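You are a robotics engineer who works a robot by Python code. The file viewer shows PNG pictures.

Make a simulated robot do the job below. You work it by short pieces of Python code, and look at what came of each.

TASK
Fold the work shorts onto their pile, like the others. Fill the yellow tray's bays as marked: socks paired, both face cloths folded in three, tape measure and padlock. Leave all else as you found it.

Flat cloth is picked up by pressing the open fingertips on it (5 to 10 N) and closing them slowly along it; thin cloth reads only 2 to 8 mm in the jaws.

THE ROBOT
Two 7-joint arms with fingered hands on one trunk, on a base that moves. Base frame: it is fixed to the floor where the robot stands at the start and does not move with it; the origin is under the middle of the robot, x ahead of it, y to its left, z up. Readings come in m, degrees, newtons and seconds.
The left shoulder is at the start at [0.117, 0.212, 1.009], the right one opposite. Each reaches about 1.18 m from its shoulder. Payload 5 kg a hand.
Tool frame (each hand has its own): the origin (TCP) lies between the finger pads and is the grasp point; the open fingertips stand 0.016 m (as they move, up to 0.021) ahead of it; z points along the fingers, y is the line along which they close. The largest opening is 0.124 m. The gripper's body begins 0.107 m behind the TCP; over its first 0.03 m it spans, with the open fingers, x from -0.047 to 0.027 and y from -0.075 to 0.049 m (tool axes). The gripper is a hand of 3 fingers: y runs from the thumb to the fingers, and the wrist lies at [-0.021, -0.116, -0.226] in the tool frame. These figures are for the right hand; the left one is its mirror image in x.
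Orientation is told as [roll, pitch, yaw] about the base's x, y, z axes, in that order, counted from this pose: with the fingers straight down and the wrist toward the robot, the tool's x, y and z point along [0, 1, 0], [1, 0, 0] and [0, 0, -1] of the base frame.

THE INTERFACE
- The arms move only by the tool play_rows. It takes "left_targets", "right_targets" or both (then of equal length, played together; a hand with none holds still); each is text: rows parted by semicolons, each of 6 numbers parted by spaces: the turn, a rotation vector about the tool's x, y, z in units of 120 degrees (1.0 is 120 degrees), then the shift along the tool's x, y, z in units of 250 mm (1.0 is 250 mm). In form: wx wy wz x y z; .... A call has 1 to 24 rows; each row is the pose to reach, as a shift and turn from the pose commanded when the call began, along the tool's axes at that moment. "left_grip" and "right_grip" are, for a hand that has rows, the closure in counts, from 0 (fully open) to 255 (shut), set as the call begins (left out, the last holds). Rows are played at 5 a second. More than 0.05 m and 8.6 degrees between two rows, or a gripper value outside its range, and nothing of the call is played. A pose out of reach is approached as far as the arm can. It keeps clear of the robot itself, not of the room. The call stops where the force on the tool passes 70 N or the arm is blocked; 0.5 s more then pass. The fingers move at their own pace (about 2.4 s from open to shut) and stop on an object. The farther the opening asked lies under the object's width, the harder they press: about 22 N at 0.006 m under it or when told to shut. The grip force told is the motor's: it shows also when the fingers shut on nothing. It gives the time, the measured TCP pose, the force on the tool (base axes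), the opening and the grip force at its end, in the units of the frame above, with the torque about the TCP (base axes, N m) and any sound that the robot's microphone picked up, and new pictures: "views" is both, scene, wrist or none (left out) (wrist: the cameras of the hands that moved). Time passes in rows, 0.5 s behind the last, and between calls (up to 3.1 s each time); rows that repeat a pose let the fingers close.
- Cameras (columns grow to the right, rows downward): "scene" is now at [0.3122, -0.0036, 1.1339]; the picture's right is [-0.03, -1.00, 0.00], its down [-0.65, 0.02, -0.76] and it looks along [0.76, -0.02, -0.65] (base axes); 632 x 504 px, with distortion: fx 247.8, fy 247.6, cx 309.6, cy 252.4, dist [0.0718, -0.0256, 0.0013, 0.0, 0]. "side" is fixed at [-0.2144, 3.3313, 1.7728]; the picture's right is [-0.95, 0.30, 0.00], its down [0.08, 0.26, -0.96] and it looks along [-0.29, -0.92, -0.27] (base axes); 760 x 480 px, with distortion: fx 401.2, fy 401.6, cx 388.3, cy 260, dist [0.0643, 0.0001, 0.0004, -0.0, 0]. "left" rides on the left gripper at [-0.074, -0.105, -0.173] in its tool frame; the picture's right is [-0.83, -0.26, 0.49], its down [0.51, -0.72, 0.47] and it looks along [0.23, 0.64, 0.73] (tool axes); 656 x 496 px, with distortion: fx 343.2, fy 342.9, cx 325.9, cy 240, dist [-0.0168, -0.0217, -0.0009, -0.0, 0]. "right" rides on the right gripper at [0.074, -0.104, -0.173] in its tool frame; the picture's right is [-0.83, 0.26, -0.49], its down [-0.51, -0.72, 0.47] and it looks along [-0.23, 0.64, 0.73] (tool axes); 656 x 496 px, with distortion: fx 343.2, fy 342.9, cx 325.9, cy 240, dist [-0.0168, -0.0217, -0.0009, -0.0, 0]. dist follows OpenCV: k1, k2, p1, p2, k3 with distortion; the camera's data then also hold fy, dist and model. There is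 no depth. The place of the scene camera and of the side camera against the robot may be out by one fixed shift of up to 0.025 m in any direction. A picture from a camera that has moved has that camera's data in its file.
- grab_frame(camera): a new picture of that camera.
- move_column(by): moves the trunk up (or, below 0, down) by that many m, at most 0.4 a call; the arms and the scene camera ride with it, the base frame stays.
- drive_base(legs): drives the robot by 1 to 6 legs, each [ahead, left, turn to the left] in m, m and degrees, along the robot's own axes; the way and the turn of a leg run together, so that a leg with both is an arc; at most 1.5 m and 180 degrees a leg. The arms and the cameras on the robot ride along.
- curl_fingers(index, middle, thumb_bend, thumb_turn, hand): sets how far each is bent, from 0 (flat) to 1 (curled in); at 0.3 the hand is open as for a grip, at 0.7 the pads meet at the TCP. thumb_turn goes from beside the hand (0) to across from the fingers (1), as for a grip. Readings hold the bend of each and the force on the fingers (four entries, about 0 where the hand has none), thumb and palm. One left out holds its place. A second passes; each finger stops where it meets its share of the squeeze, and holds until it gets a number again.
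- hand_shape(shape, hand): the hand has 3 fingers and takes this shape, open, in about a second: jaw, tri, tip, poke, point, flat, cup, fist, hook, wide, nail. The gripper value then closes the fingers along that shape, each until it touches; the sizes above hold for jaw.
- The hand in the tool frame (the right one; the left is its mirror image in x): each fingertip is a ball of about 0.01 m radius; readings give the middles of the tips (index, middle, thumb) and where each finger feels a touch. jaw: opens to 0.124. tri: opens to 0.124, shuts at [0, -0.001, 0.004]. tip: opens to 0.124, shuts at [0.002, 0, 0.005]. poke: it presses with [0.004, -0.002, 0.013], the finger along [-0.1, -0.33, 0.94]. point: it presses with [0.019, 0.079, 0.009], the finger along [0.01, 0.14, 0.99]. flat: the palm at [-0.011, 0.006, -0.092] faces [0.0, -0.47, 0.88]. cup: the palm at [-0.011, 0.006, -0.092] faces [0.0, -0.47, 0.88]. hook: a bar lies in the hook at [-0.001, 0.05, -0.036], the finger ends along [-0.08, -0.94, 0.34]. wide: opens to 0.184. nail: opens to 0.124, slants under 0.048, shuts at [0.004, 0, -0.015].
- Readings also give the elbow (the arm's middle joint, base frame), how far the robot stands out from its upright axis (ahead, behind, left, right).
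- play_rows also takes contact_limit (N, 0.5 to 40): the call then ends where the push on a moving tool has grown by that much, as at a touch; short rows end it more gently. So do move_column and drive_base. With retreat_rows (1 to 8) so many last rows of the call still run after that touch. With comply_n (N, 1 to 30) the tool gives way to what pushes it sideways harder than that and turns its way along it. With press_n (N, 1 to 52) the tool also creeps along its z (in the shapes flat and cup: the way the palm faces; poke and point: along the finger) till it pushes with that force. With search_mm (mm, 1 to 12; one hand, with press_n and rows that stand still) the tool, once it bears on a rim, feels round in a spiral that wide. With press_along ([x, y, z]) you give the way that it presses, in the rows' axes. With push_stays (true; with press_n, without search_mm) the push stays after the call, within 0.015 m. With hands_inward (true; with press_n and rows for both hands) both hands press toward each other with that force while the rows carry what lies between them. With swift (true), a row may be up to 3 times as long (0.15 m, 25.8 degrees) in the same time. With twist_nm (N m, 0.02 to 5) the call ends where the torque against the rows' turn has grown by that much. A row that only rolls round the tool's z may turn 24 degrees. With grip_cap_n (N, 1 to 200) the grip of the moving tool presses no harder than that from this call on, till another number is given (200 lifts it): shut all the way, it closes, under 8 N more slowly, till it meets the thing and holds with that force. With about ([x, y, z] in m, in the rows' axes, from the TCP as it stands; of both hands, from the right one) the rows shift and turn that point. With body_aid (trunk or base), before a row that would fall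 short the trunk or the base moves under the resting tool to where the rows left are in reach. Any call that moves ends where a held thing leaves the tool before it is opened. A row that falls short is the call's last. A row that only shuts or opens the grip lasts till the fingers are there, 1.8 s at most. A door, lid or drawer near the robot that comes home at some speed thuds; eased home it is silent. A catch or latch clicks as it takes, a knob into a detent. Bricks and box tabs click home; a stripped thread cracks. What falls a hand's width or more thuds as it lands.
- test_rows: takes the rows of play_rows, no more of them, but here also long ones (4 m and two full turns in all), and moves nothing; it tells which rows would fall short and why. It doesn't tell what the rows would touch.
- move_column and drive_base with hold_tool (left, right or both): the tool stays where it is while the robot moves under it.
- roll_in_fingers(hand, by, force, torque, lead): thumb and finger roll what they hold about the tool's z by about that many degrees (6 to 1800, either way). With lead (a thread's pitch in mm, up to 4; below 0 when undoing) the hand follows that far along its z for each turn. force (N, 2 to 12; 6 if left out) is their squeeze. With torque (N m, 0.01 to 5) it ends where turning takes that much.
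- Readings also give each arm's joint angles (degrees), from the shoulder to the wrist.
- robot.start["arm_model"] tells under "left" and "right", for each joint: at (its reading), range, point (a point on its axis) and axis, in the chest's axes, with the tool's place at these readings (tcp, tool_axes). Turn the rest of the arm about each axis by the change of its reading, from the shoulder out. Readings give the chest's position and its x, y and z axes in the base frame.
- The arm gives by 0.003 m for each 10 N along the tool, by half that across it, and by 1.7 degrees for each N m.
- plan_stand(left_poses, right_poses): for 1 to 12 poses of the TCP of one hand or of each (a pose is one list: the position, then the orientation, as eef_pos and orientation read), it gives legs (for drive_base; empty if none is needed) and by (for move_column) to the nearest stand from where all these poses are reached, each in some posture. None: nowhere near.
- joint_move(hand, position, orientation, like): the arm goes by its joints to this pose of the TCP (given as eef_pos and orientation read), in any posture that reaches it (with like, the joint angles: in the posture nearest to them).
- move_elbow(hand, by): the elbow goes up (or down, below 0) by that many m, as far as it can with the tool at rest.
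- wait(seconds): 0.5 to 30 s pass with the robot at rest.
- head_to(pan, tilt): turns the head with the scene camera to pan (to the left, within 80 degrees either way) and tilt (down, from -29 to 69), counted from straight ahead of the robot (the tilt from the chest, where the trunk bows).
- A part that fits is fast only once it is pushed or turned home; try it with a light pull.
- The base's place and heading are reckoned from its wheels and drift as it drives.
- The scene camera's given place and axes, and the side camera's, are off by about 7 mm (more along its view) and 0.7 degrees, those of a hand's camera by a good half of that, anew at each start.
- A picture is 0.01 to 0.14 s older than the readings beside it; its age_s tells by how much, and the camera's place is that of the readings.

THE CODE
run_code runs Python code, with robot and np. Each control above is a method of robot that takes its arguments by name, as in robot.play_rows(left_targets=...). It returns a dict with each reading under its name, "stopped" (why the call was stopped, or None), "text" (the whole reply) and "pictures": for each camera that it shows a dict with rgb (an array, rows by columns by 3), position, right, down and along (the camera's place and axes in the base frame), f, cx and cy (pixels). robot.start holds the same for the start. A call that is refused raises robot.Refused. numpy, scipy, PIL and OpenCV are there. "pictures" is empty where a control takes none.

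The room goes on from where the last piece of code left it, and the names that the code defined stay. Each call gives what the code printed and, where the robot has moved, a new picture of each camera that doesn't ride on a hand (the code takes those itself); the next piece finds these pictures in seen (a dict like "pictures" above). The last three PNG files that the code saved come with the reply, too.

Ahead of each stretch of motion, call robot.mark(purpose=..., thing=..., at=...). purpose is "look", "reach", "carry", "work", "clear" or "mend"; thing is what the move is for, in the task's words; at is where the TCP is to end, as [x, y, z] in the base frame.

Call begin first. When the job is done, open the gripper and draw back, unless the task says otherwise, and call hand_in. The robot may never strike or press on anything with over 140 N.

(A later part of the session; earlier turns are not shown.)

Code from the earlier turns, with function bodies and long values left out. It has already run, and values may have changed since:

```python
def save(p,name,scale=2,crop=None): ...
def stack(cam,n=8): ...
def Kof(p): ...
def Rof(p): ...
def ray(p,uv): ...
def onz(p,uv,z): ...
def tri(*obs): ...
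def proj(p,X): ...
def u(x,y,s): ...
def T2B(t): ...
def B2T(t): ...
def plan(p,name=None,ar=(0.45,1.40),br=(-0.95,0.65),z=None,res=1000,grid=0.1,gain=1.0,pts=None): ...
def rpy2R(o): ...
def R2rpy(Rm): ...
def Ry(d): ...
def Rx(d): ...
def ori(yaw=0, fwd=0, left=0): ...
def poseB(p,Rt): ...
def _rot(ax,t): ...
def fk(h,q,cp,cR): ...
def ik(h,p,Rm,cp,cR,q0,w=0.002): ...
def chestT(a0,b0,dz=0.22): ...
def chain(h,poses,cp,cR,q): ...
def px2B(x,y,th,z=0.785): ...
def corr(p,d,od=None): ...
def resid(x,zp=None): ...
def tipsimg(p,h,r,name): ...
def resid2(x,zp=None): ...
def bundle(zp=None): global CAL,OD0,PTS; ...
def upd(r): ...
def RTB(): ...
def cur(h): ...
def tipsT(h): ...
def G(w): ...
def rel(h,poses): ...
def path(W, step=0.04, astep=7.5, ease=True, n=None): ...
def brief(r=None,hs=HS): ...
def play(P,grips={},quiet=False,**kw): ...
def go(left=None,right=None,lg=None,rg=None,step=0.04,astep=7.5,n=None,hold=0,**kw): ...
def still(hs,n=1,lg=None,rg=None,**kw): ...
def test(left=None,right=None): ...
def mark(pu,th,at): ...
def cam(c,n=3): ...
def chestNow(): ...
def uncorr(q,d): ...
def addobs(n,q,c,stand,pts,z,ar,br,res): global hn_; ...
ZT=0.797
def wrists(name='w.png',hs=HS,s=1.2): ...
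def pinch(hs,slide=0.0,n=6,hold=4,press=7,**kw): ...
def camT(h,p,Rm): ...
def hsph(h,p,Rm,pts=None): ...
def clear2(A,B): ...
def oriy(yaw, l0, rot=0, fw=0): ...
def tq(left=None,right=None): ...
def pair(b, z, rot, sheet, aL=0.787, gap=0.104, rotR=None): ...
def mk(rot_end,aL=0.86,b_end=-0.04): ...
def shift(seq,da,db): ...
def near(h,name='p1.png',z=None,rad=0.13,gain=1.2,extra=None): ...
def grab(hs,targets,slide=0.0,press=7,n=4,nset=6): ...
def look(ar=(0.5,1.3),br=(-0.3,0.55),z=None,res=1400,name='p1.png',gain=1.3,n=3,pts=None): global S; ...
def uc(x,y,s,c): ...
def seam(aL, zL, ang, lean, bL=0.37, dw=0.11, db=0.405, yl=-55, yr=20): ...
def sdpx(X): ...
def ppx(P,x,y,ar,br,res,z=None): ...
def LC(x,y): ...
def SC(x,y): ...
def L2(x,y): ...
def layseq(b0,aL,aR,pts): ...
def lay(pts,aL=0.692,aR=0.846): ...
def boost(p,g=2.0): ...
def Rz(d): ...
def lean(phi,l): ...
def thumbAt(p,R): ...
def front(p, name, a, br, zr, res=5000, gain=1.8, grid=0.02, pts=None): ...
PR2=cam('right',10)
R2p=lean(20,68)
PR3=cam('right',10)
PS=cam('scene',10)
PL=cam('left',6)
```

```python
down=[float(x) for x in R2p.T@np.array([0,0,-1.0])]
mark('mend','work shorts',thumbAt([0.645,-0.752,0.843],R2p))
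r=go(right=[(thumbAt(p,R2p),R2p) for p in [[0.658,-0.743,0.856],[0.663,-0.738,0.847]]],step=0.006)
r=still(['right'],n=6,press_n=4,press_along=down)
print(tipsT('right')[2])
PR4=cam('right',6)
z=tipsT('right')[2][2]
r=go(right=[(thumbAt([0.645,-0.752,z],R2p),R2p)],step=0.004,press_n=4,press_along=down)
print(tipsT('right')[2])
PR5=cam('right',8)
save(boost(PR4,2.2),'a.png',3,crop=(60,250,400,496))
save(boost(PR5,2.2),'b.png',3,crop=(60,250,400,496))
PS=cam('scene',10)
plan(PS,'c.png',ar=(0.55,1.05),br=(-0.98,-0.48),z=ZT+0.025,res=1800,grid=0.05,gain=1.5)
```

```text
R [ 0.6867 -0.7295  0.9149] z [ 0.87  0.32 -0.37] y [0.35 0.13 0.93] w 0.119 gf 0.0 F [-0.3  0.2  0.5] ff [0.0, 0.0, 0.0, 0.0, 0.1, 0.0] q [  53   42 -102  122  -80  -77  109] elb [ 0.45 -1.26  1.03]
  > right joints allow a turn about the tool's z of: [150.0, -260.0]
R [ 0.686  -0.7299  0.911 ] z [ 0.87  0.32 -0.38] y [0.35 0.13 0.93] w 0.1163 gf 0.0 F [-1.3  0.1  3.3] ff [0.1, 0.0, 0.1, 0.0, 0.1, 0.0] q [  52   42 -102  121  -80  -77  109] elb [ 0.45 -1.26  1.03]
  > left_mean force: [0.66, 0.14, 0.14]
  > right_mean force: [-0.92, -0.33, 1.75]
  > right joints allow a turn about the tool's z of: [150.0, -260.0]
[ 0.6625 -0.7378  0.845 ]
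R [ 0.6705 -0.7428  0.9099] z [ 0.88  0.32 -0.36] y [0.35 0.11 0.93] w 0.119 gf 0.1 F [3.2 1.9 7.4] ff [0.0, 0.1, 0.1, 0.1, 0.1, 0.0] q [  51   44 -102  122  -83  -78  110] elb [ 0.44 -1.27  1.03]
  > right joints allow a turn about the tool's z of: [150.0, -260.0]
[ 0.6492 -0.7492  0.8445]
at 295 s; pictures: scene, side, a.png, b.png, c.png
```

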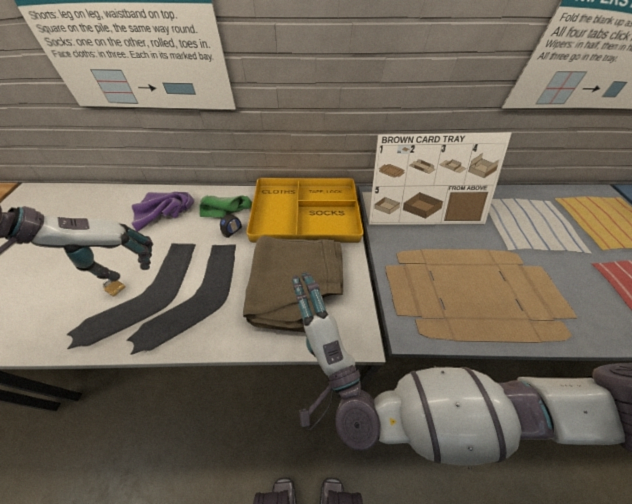

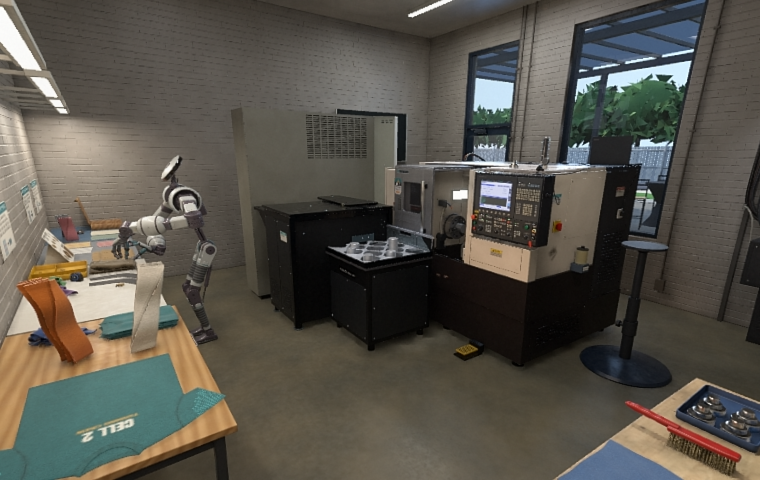

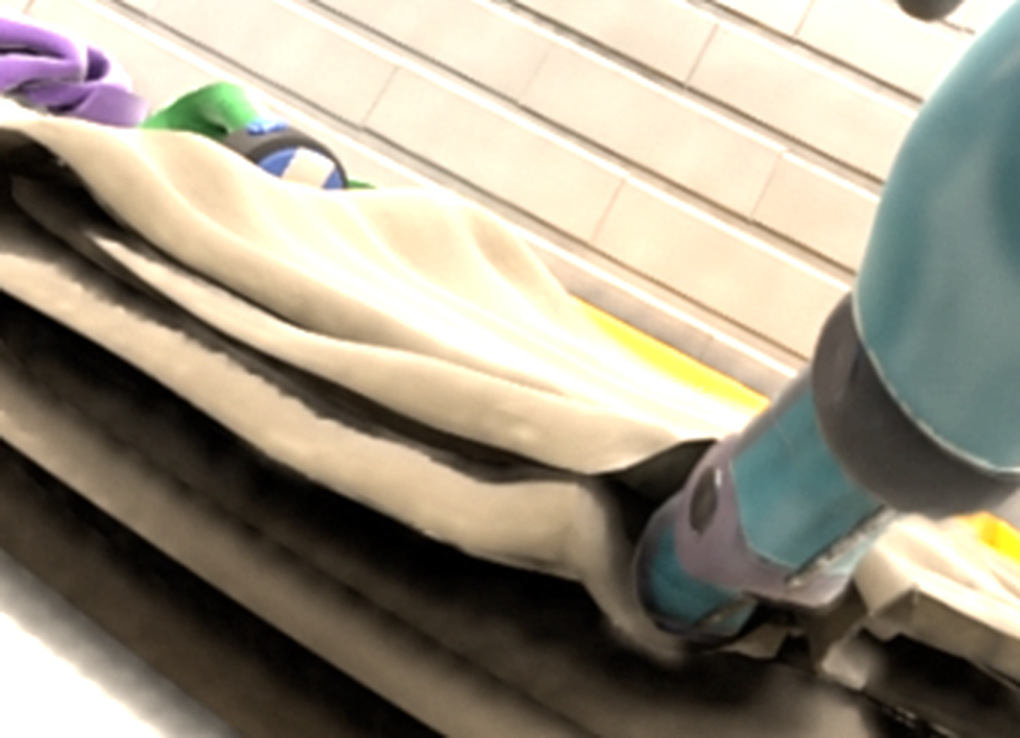

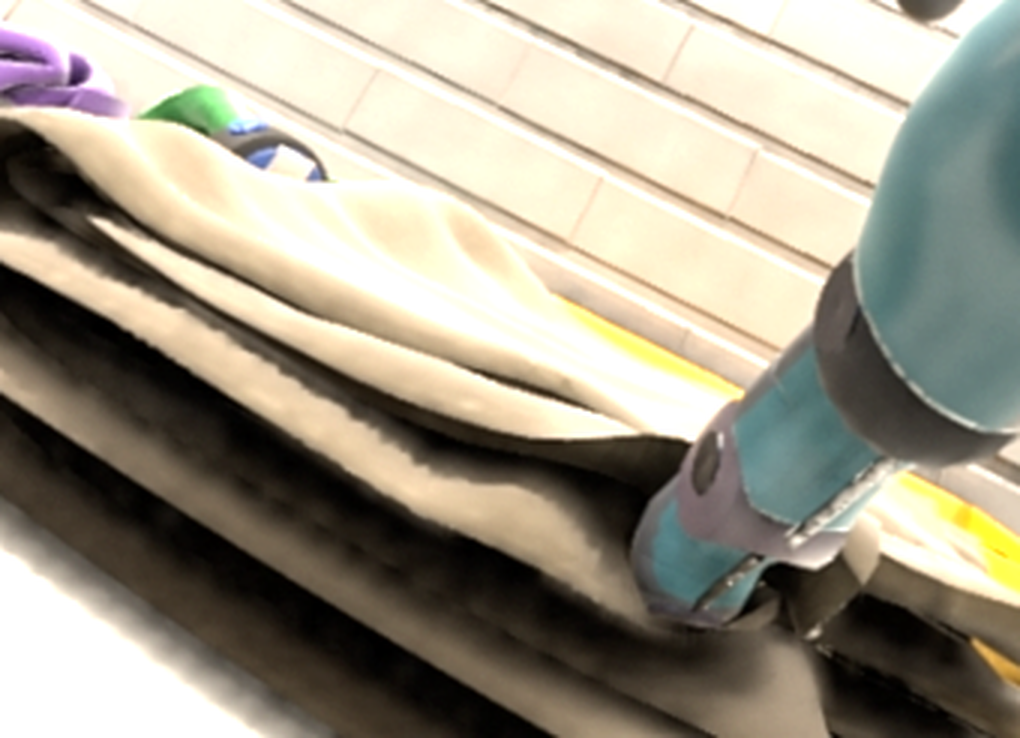

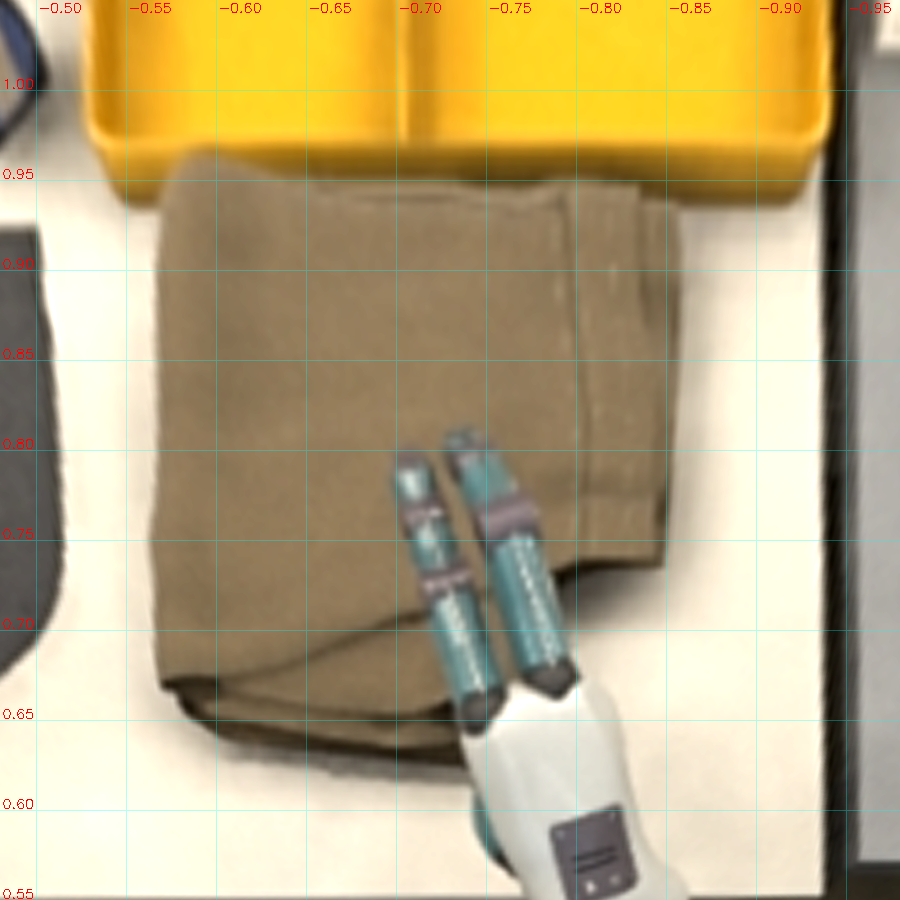

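```python
mark('mend','work shorts',thumbAt([0.61,-0.80,0.856],R2p))
r=go(right=[(thumbAt([0.639,-0.763,0.8445],R2p),R2p)],step=0.004,press_n=4,press_along=down)
print(tipsT('right')[2])
r=go(right=[(thumbAt([0.635,-0.768,0.855],R2p),R2p),(thumbAt([0.605,-0.805,0.857],R2p),R2p)],step=0.012)
PR5=cam('right',8)
front(PR5,'a.png',0.65,(-0.86,-0.60),(0.79,0.91),gain=2.3)
PS=cam('scene',10)
plan(PS,'c.png',ar=(0.55,1.05),br=(-0.98,-0.48),z=ZT+0.025,res=1800,grid=0.05,gain=1.5)
```

```text
R [ 0.6618 -0.7543  0.9127] z [ 0.87  0.32 -0.38] y [0.36 0.13 0.93] w 0.1166 gf 0.1 F [0.5 2.3 3. ] ff [0.0, 0.0, 0.0, 0.1, 0.0, 0.1] q [  50   46 -102  124  -83  -77  110] elb [ 0.43 -1.28  1.04]
  > right joints allow a turn about the tool's z of: [160.0, -250.0]
[ 0.6376 -0.762   0.8443]
R [ 0.6279 -0.7974  0.9237] z [ 0.87  0.31 -0.37] y [0.35 0.13 0.93] w 0.1231 gf 0.0 F [0.1 0.3 0. ] ff [0.0, 0.0, 0.0, 0.0, 0.1, 0.1] q [  49   52 -105  128  -88  -78  111] elb [ 0.4  -1.32  1.06]
  > right joints allow a turn about the tool's z of: [160.0, -130.0]
at 298 s; pictures: scene, side, a.png, c.png
```

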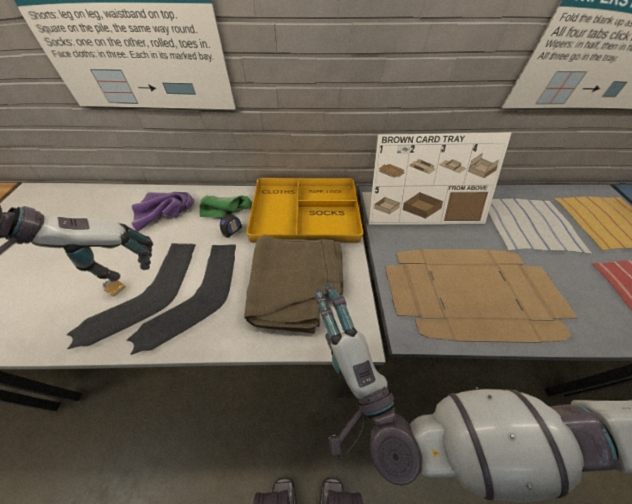

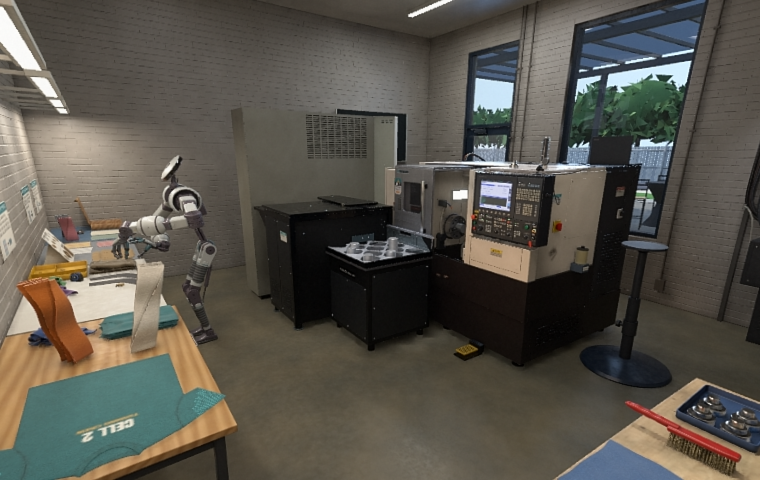

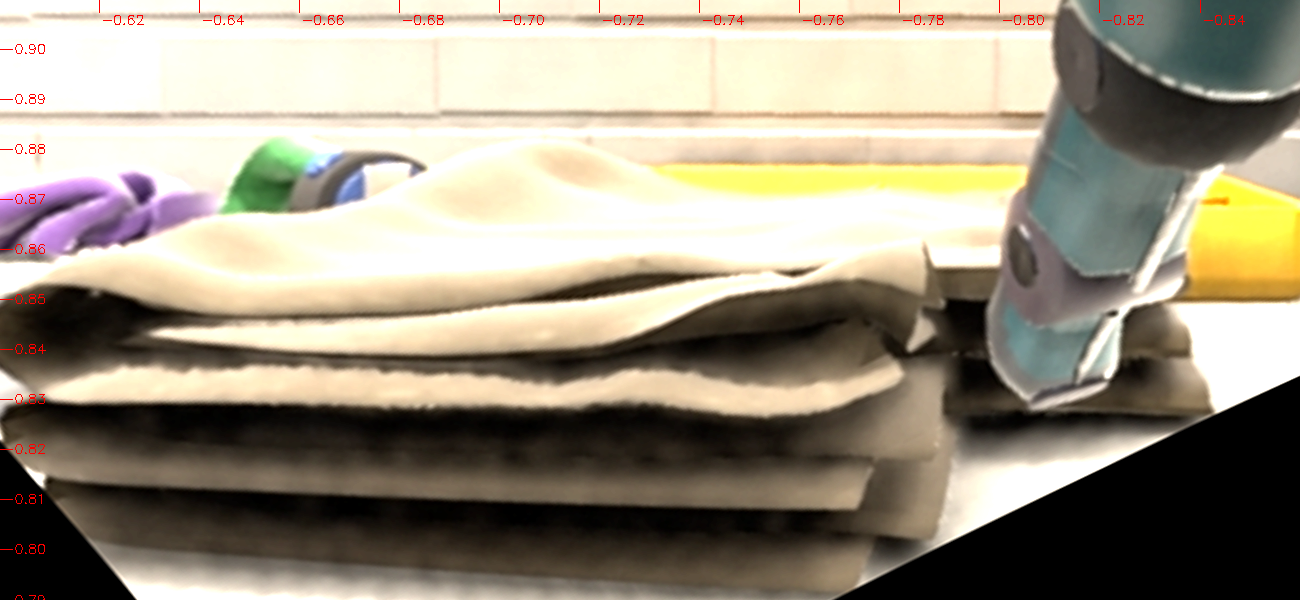

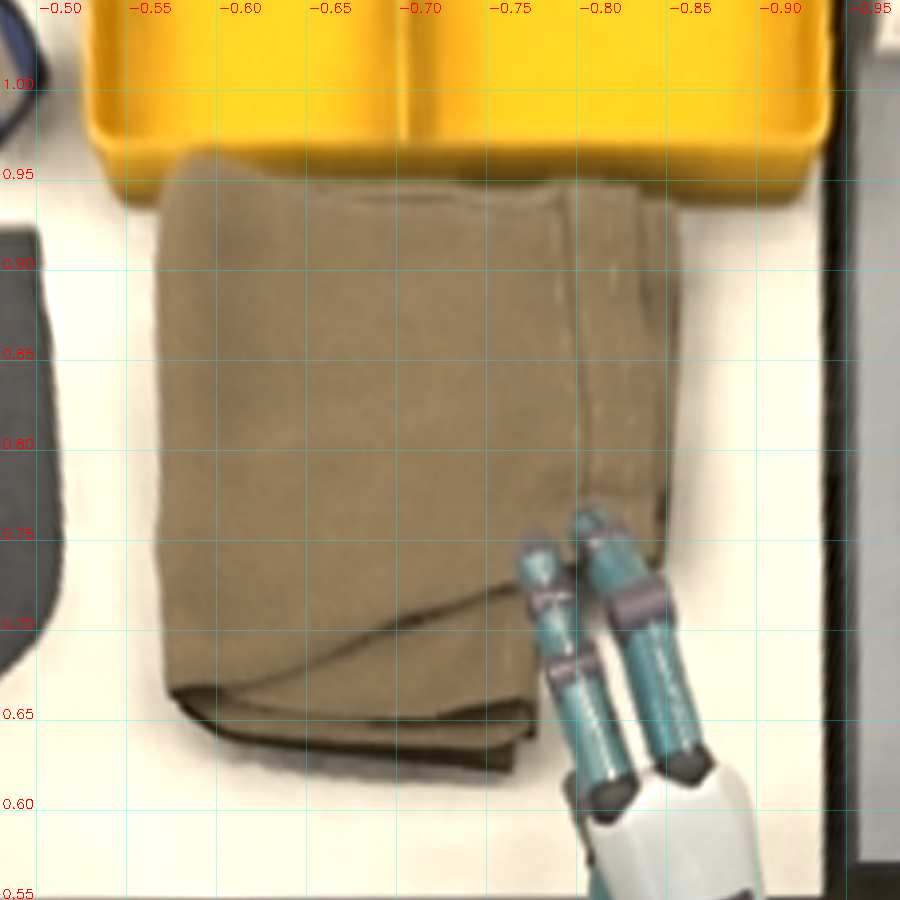

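```python
RpR=lean(30,52); RpL=lean(-30,52)
L=[(thumbAt([0.68,-0.48,0.90],lean(-40,28)),lean(-40,28)),(thumbAt([0.683,-0.535,0.85],RpL),RpL),(thumbAt([0.685,-0.553,0.825],RpL),RpL)]
R=[(thumbAt([0.63,-0.86,0.862],lean(25,60)),lean(25,60)),(thumbAt([0.675,-0.888,0.845],RpR),RpR),(thumbAt([0.685,-0.885,0.815],RpR),RpR)]
t=tq(left=L+[(thumbAt([0.65,-0.575,0.825],RpL),RpL)],right=R+[(thumbAt([0.65,-0.80,0.815],RpR),RpR)]); print(t)
if 'short' not in t:
    mark('mend','pile of shorts',thumbAt([0.685,-0.885,0.815],RpR))
    r=go(left=L[:2],right=R[:2],lg=0,step=0.025,astep=7,quiet=True)
    r=go(left=L[2:],right=R[2:],step=0.01,contact_limit=5)
    print(tipsT('left')[2],tipsT('right')[2])
    wrists('b.png',s=1.3)
```

```text
every row is in reach
L [ 0.722  -0.5743  0.8825] z [ 0.68 -0.39 -0.62] y [ 0.54 -0.31  0.79] w 0.1187 gf 0.0 F [-0.   0.2 -0.1] ff [0.1, 0.1, 0.0, 0.1, 0.0, 0.0] q [ -7  42 -13 123  44   3 -14] elb [ 0.13 -0.22  0.99]
R [ 0.7218 -0.8634  0.8725] z [ 0.68  0.4  -0.62] y [0.53 0.31 0.79] w 0.1231 gf 0.2 F [-0.2  0.1  0.2] ff [0.0, 0.1, 0.0, 0.0, 0.1, 0.0] q [  61   62 -103  122  -75  -52  126] elb [ 0.41 -1.37  1.15]
  > left joints allow a turn about the tool's z of: [240.0, -30.0]
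  > right joints allow a turn about the tool's z of: [190.0, -110.0]
[ 0.6845 -0.5526  0.8248] [ 0.6848 -0.8855  0.8138]
at 303 s; pictures: scene, side, b.png
```

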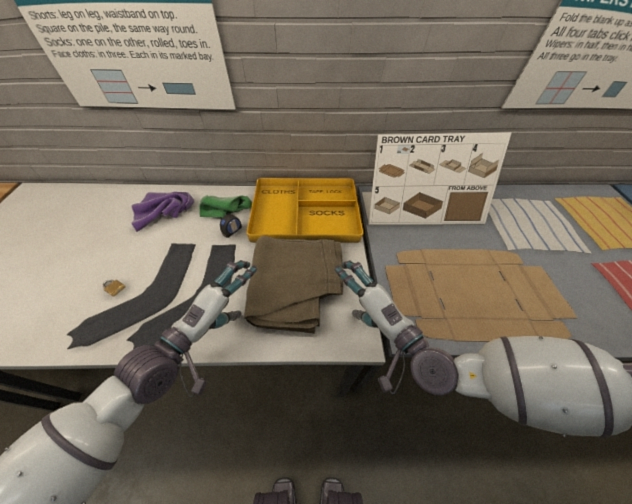

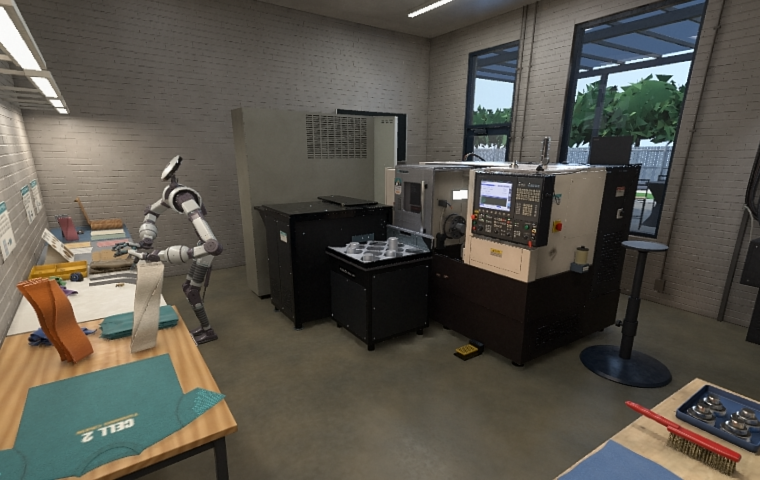

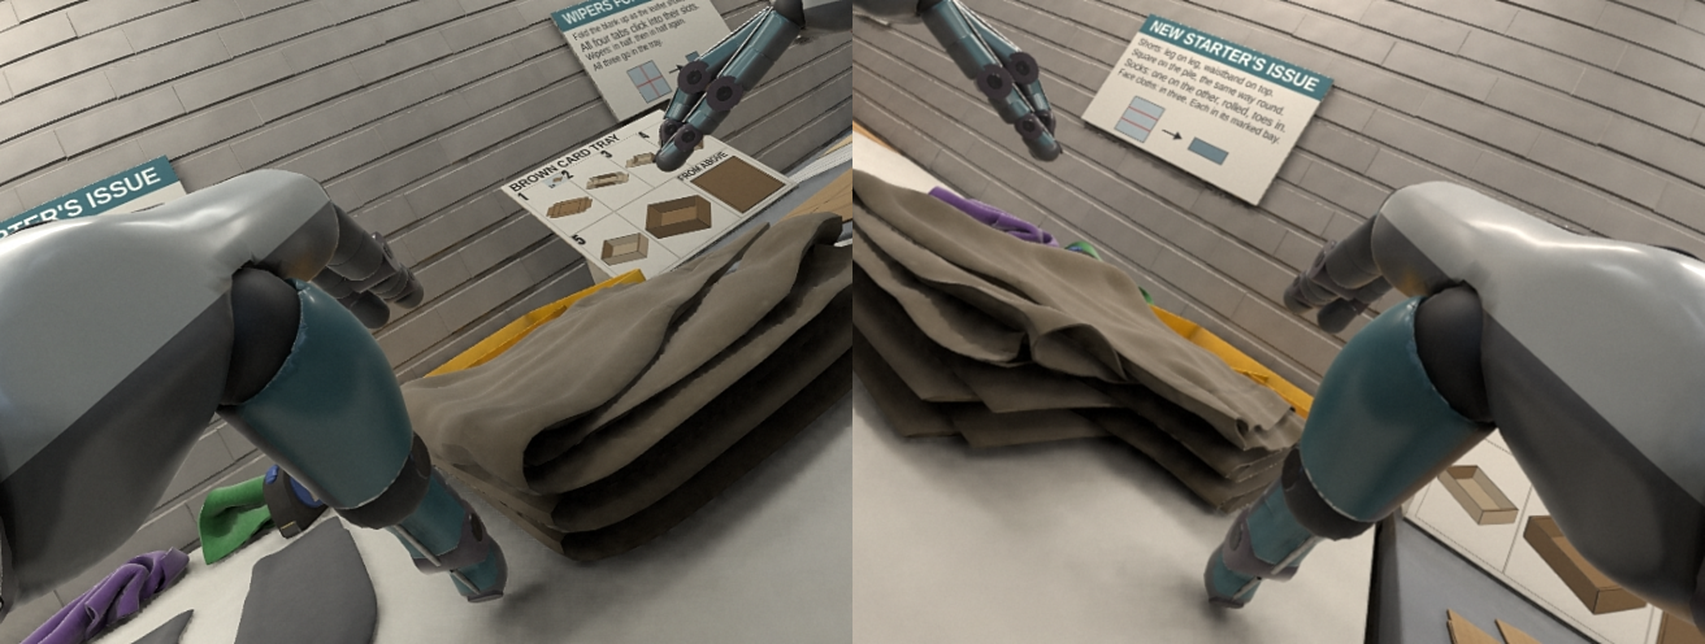

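```python
r=go(left=[(thumbAt([0.692,-0.574,0.823],RpL),RpL)],right=[(thumbAt([0.692,-0.852,0.814],RpR),RpR)],step=0.004,contact_limit=4)
print(r['stopped'],tipsT('left')[2],tipsT('right')[2])
wrists('b.png',s=1.3)
PS=cam('scene',6)
plan(PS,'c.png',ar=(0.55,1.05),br=(-0.98,-0.48),z=ZT+0.025,res=1800,grid=0.05,gain=1.5)
```

```text
L [ 0.7285 -0.5948  0.8809] z [ 0.68 -0.39 -0.62] y [ 0.54 -0.31  0.78] w 0.1231 gf 0.1 F [-0.6  2.1 -0.9] ff [0.0, 0.1, 0.0, 0.1, 2.0, 0.0] q [ -5  38 -14 123  43   0 -15] elb [ 0.13 -0.25  0.97]
R [ 0.7295 -0.8308  0.8721] z [ 0.69  0.39 -0.62] y [0.54 0.31 0.79] w 0.1231 gf 0.0 F [-0.3 -0.1 -0.2] ff [0.1, 0.0, 0.1, 0.1, 0.0, 0.0] q [  62   58 -103  122  -70  -54  121] elb [ 0.43 -1.35  1.13]
  > left_touch: [-, -, [-0.0072, -0.0692, 0.0031]]
  > left joints allow a turn about the tool's z of: [110.0, -30.0]
  > right joints allow a turn about the tool's z of: [190.0, -260.0]
None [ 0.6905 -0.5714  0.8227] [ 0.6922 -0.8526  0.8135]
at 306 s; pictures: scene, side, b.png, c.png
```

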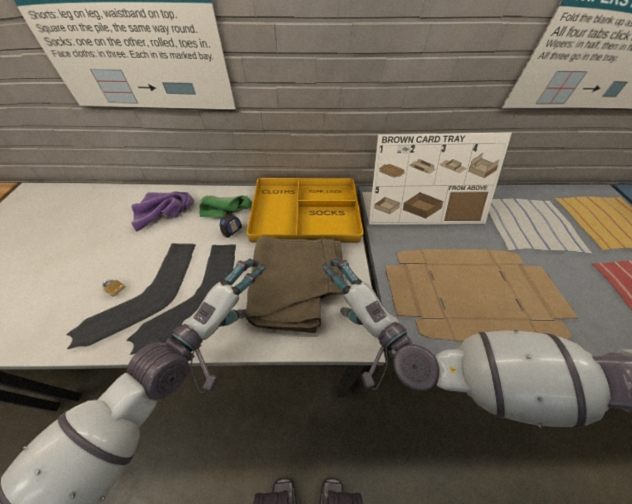

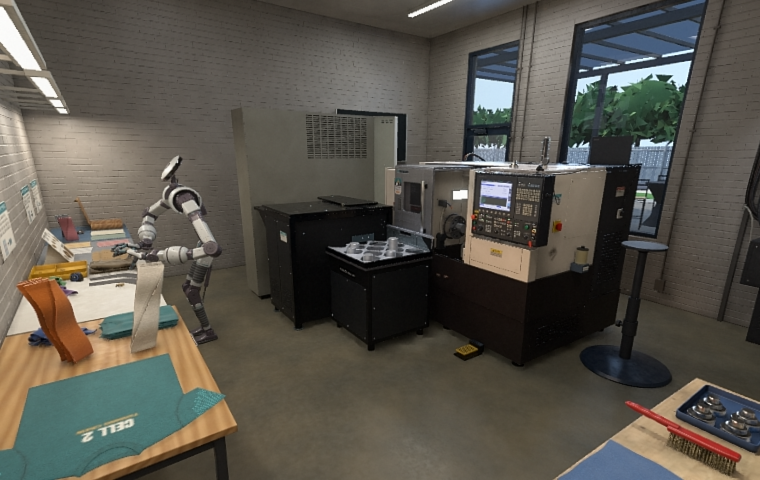

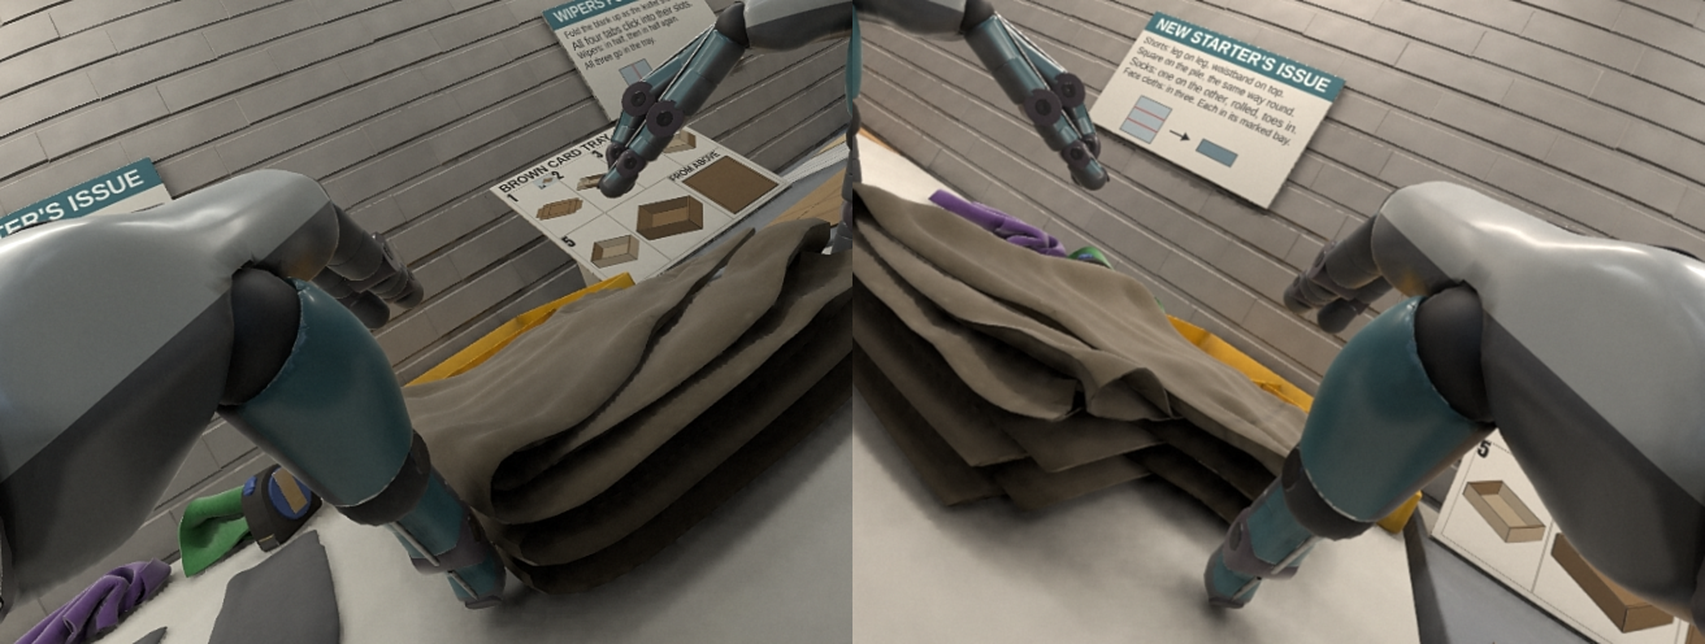

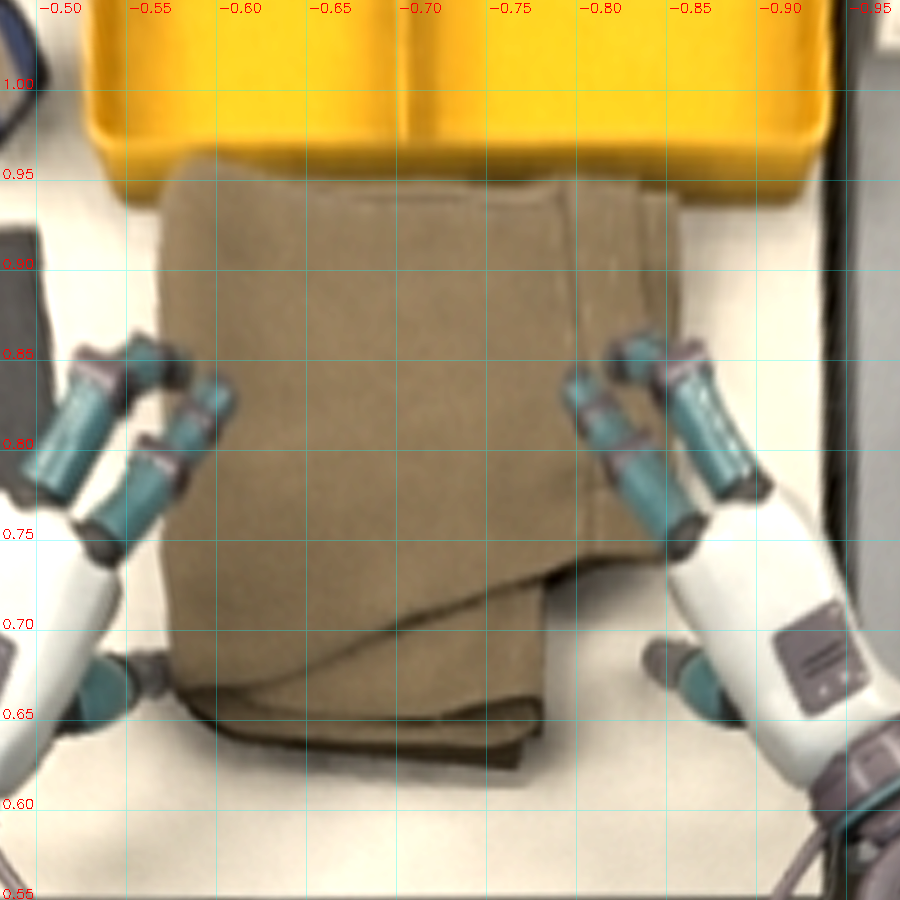

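```python
r=go(right=[(thumbAt([0.69,-0.79,0.813],RpR),RpR)],step=0.005,contact_limit=3.5)
print(r['stopped'],tipsT('left')[2],tipsT('right')[2]); brief()
PS=cam('scene',6)
plan(PS,'c.png',ar=(0.55,1.05),br=(-0.98,-0.48),z=ZT+0.025,res=1800,grid=0.05,gain=1.5)
```

```text
STOPPED: stopped in row 8 (right hand): the force on the tool changed by as much as was asked; the commanded pose now lies on the row's line, as far along as the tool got
R [ 0.7274 -0.8049  0.8716] z [ 0.68  0.4  -0.62] y [0.53 0.31 0.79] w 0.118 gf 0.1 F [-0.  -1.8  0.1] ff [0.0, 0.1, 0.0, 0.1, 1.6, 0.0] q [  62   55 -103  122  -69  -54  119] elb [ 0.44 -1.33  1.12]
  > left_touch: [-, -, [-0.0078, -0.0674, 0.0054]]
  > right_touch: [-, -, [0.003, -0.0704, 0.0105]]
  > right joints allow a turn about the tool's z of: [190.0, -270.0]
stopped in row 8 (right hand): the force on the tool changed by as much as was asked; the commanded pose now lies on the row's line, as far along as the tool got [ 0.6916 -0.573   0.8231] [ 0.6903 -0.8268  0.8129]
L [ 0.7289 -0.5948  0.8802] z [ 0.68 -0.39 -0.62] y [ 0.54 -0.31  0.78] w 0.1173 gf 0.1 F [ 0.5  1.1 -1.1] ff [0.0, 0.1, 0.0, 0.0, 1.3, 0.1] q [ -5  39 -14 122  43   0 -15] elb [ 0.13 -0.24  0.97]
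R [ 0.7274 -0.8049  0.8716] z [ 0.68  0.4  -0.62] y [0.53 0.31 0.79] w 0.118 gf 0.1 F [-0.  -1.8  0.1] ff [0.0, 0.1, 0.0, 0.1, 1.6, 0.0] q [  62   55 -103  122  -69  -54  119] elb [ 0.44 -1.33  1.12]
at 308 s; pictures: scene, side, c.png
```

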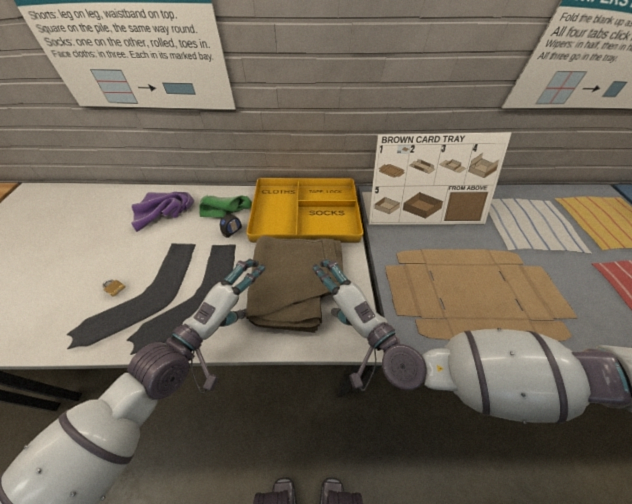

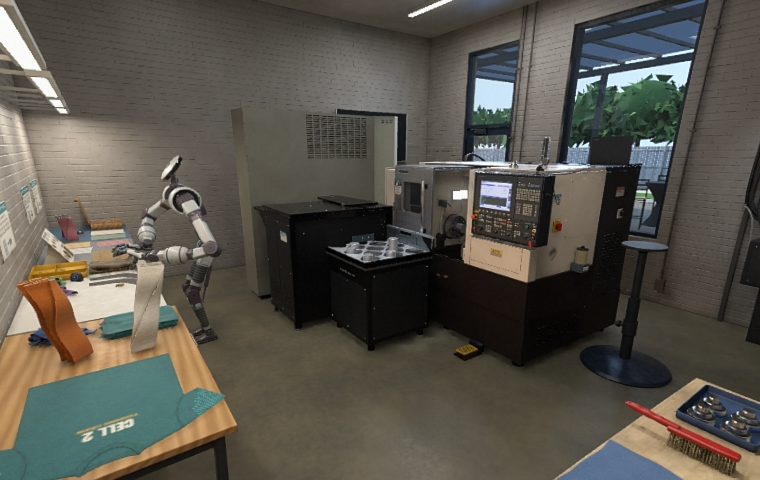

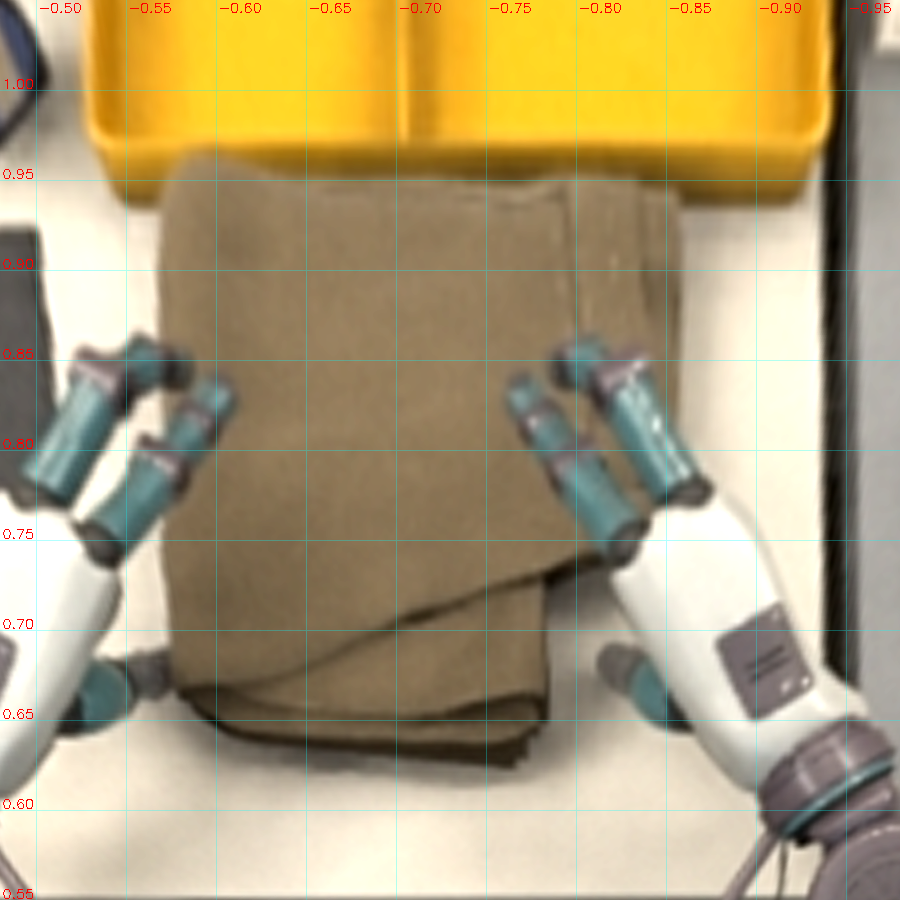

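```python
PS=cam('scene',16); save(boost(PS,2.4),'a.png',12,crop=(240,295,340,350))
PR=cam('right',8); save(boost(PR,2.5),'b.png',3.5,crop=(0,130,380,496))
PL=cam('left',8); save(boost(PL,2.5),'c.png',3.5,crop=(290,130,656,496))
```

```text
at 314 s; pictures: a.png, b.png, c.png
```

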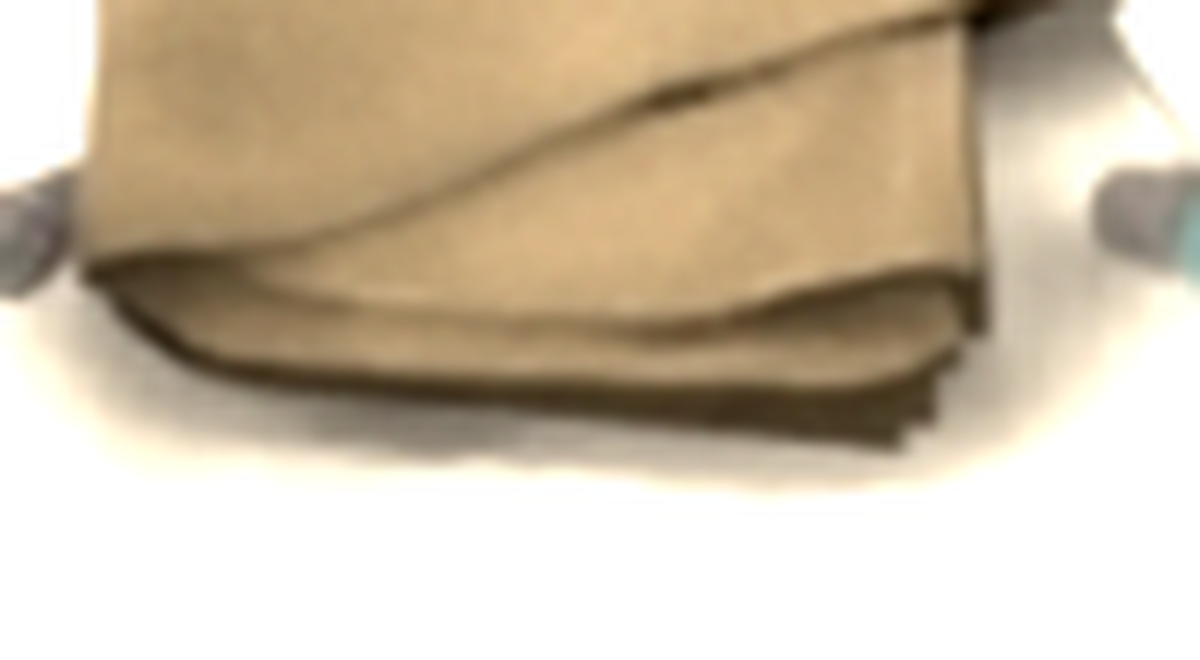

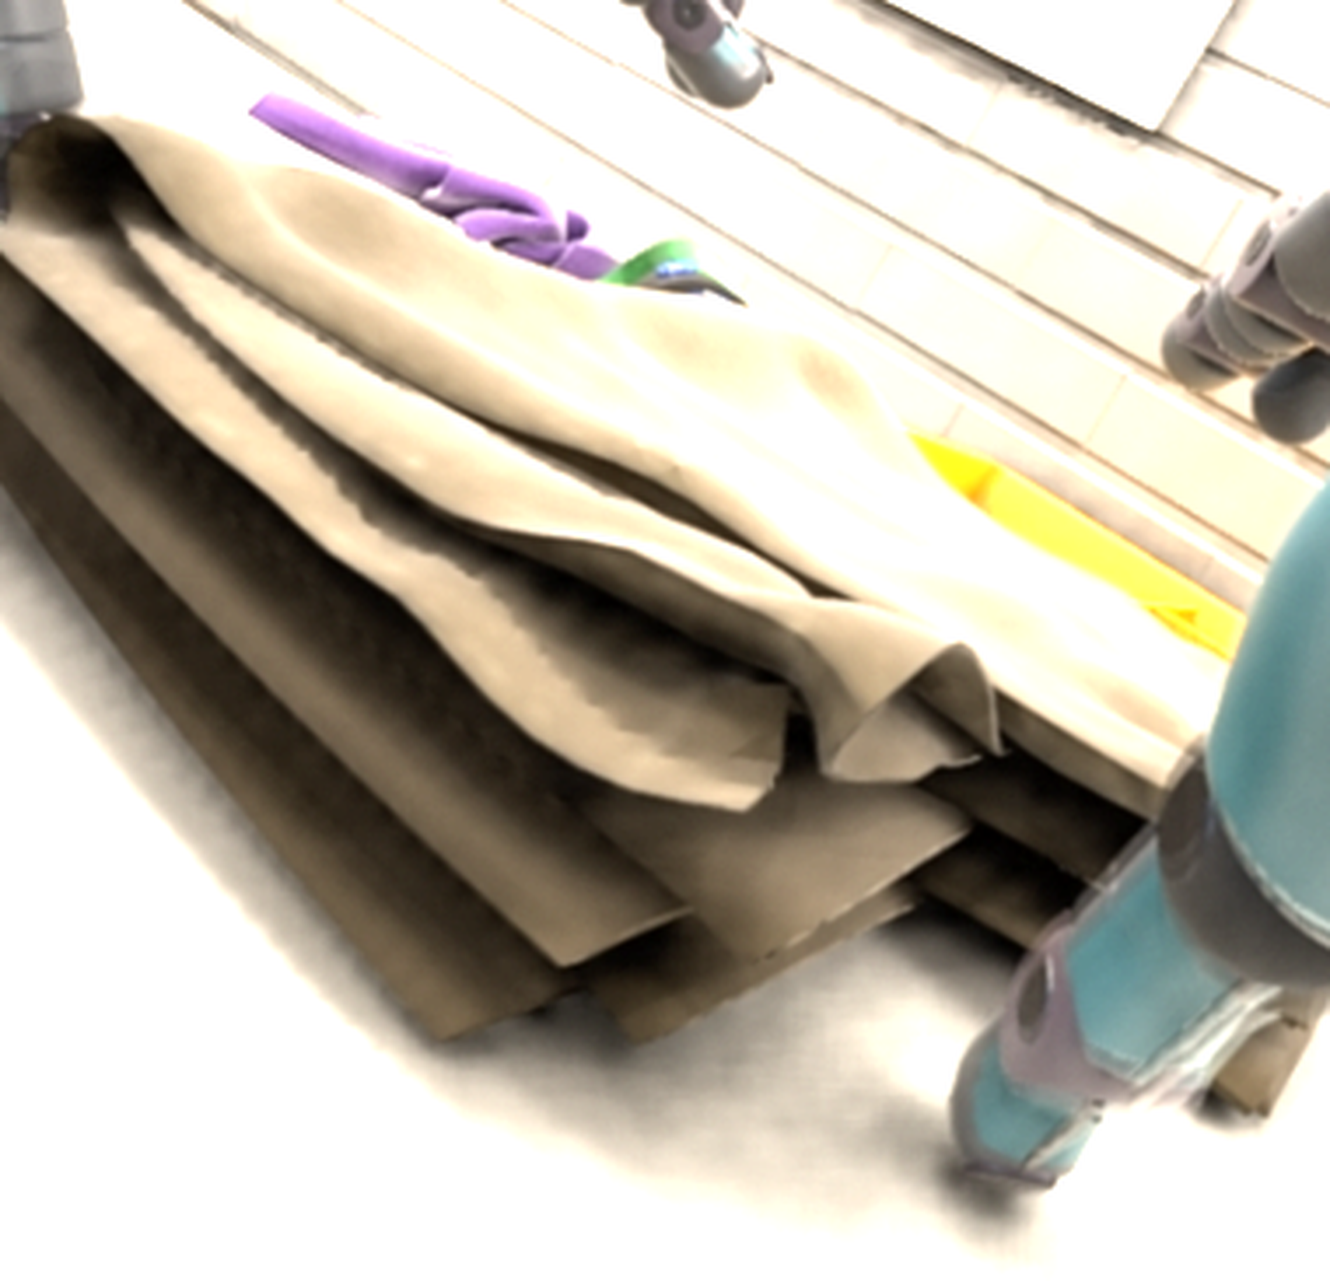

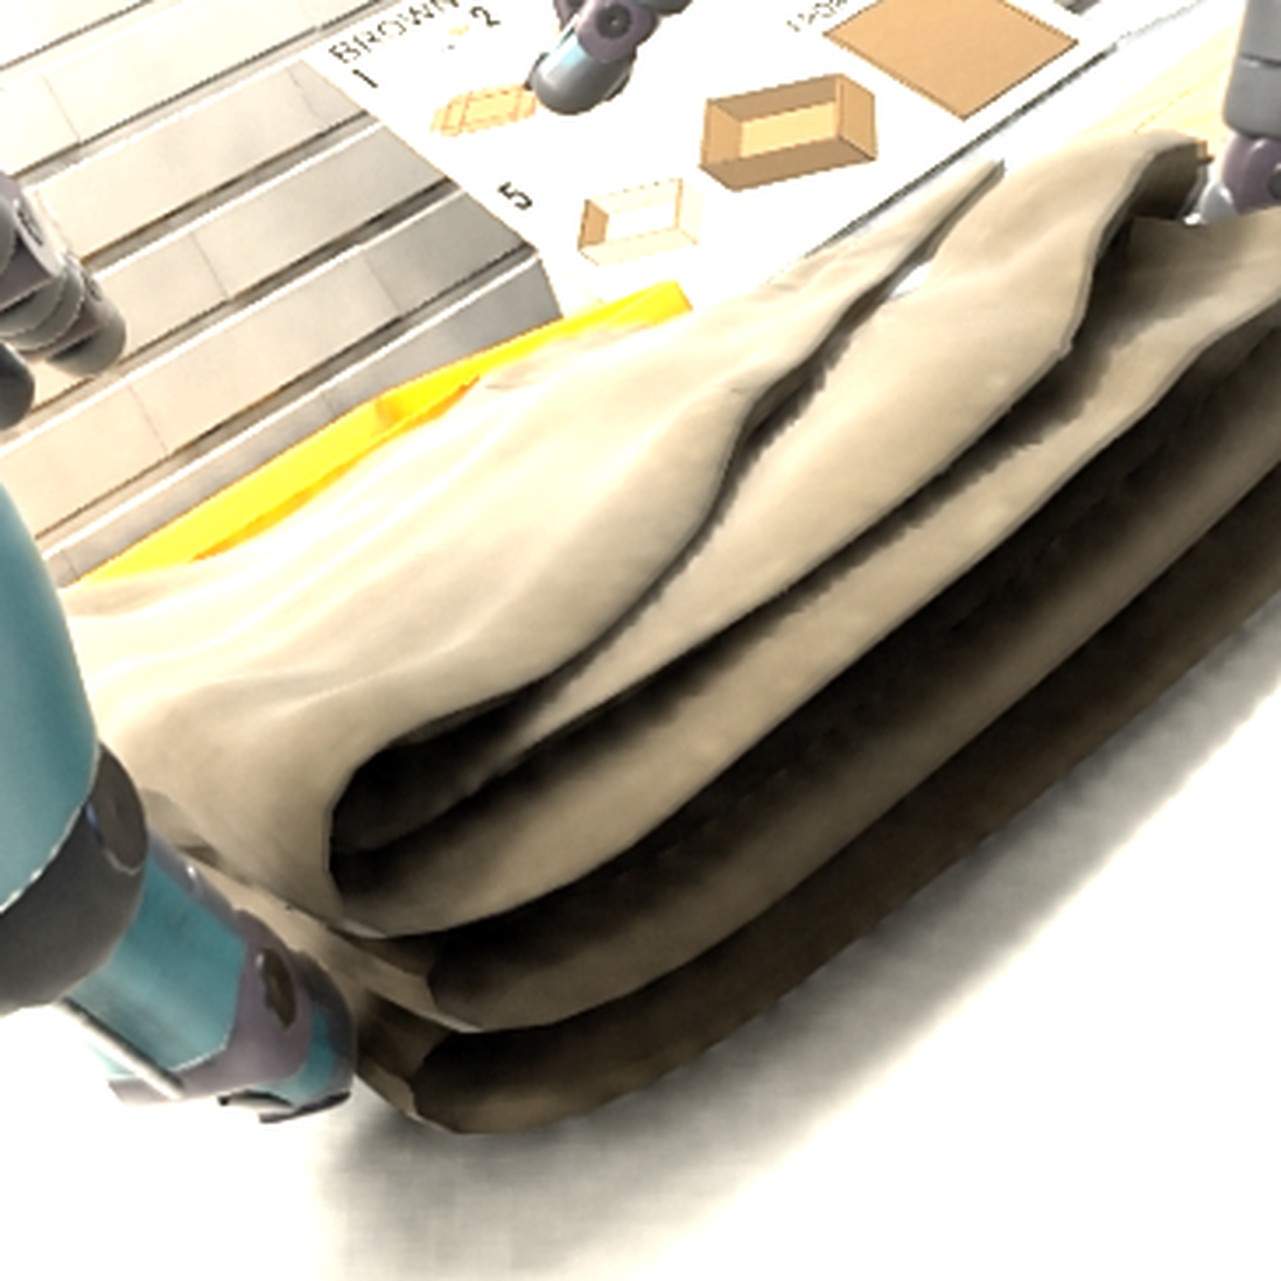

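```python
L=[(thumbAt(p,RpL),RpL) for p in [[0.695,-0.558,0.824],[0.74,-0.555,0.824],[0.80,-0.556,0.822]]]
R=[(thumbAt(p,RpR),RpR) for p in [[0.688,-0.855,0.815],[0.735,-0.89,0.815],[0.80,-0.886,0.812]]]
t=tq(left=L,right=R); print(t)
mark('mend','pile of shorts',thumbAt([0.80,-0.87,0.812],RpR))
r=go(left=L,right=R,step=0.015,quiet=True)
r=go(left=[(thumbAt([0.80,-0.573,0.822],RpL),RpL)],right=[(thumbAt([0.80,-0.866,0.812],RpR),RpR)],step=0.004,contact_limit=5)
print(r['stopped'],tipsT('left')[2],tipsT('right')[2])
PS=cam('scene',6)
plan(PS,'c.png',ar=(0.55,1.05),br=(-0.98,-0.48),z=ZT+0.025,res=1800,grid=0.05,gain=1.5)
```

```text
every row is in reach
L [ 0.8371 -0.5943  0.88  ] z [ 0.68 -0.4  -0.61] y [ 0.53 -0.3   0.79] w 0.1231 gf 0.1 F [0.1 1.1 0. ] ff [0.0, 0.0, 0.0, 0.1, 1.1, 0.0] q [ 11  39 -22 112  44  -1 -11] elb [ 0.24 -0.25  0.96]
R [ 0.8372 -0.8457  0.8705] z [ 0.68  0.39 -0.62] y [0.53 0.31 0.79] w 0.1231 gf 0.0 F [-1.2 -3.3  2.7] ff [0.0, 0.0, 0.0, 0.1, 5.4, 0.0] q [  67   55 -100  111  -69  -45  129] elb [ 0.47 -1.33  1.14]
  > left_touch: [-, -, [-0.0073, -0.068, 0.0032]]
  > right_touch: [-, -, [0.0024, -0.0807, 0.0091]]
  > left joints allow a turn about the tool's z of: [130.0, -30.0]
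  > right joints allow a turn about the tool's z of: [200.0, -110.0]
None [ 0.8006 -0.5722  0.8203] [ 0.801  -0.8694  0.8118]
at 321 s; pictures: scene, side, c.png
```

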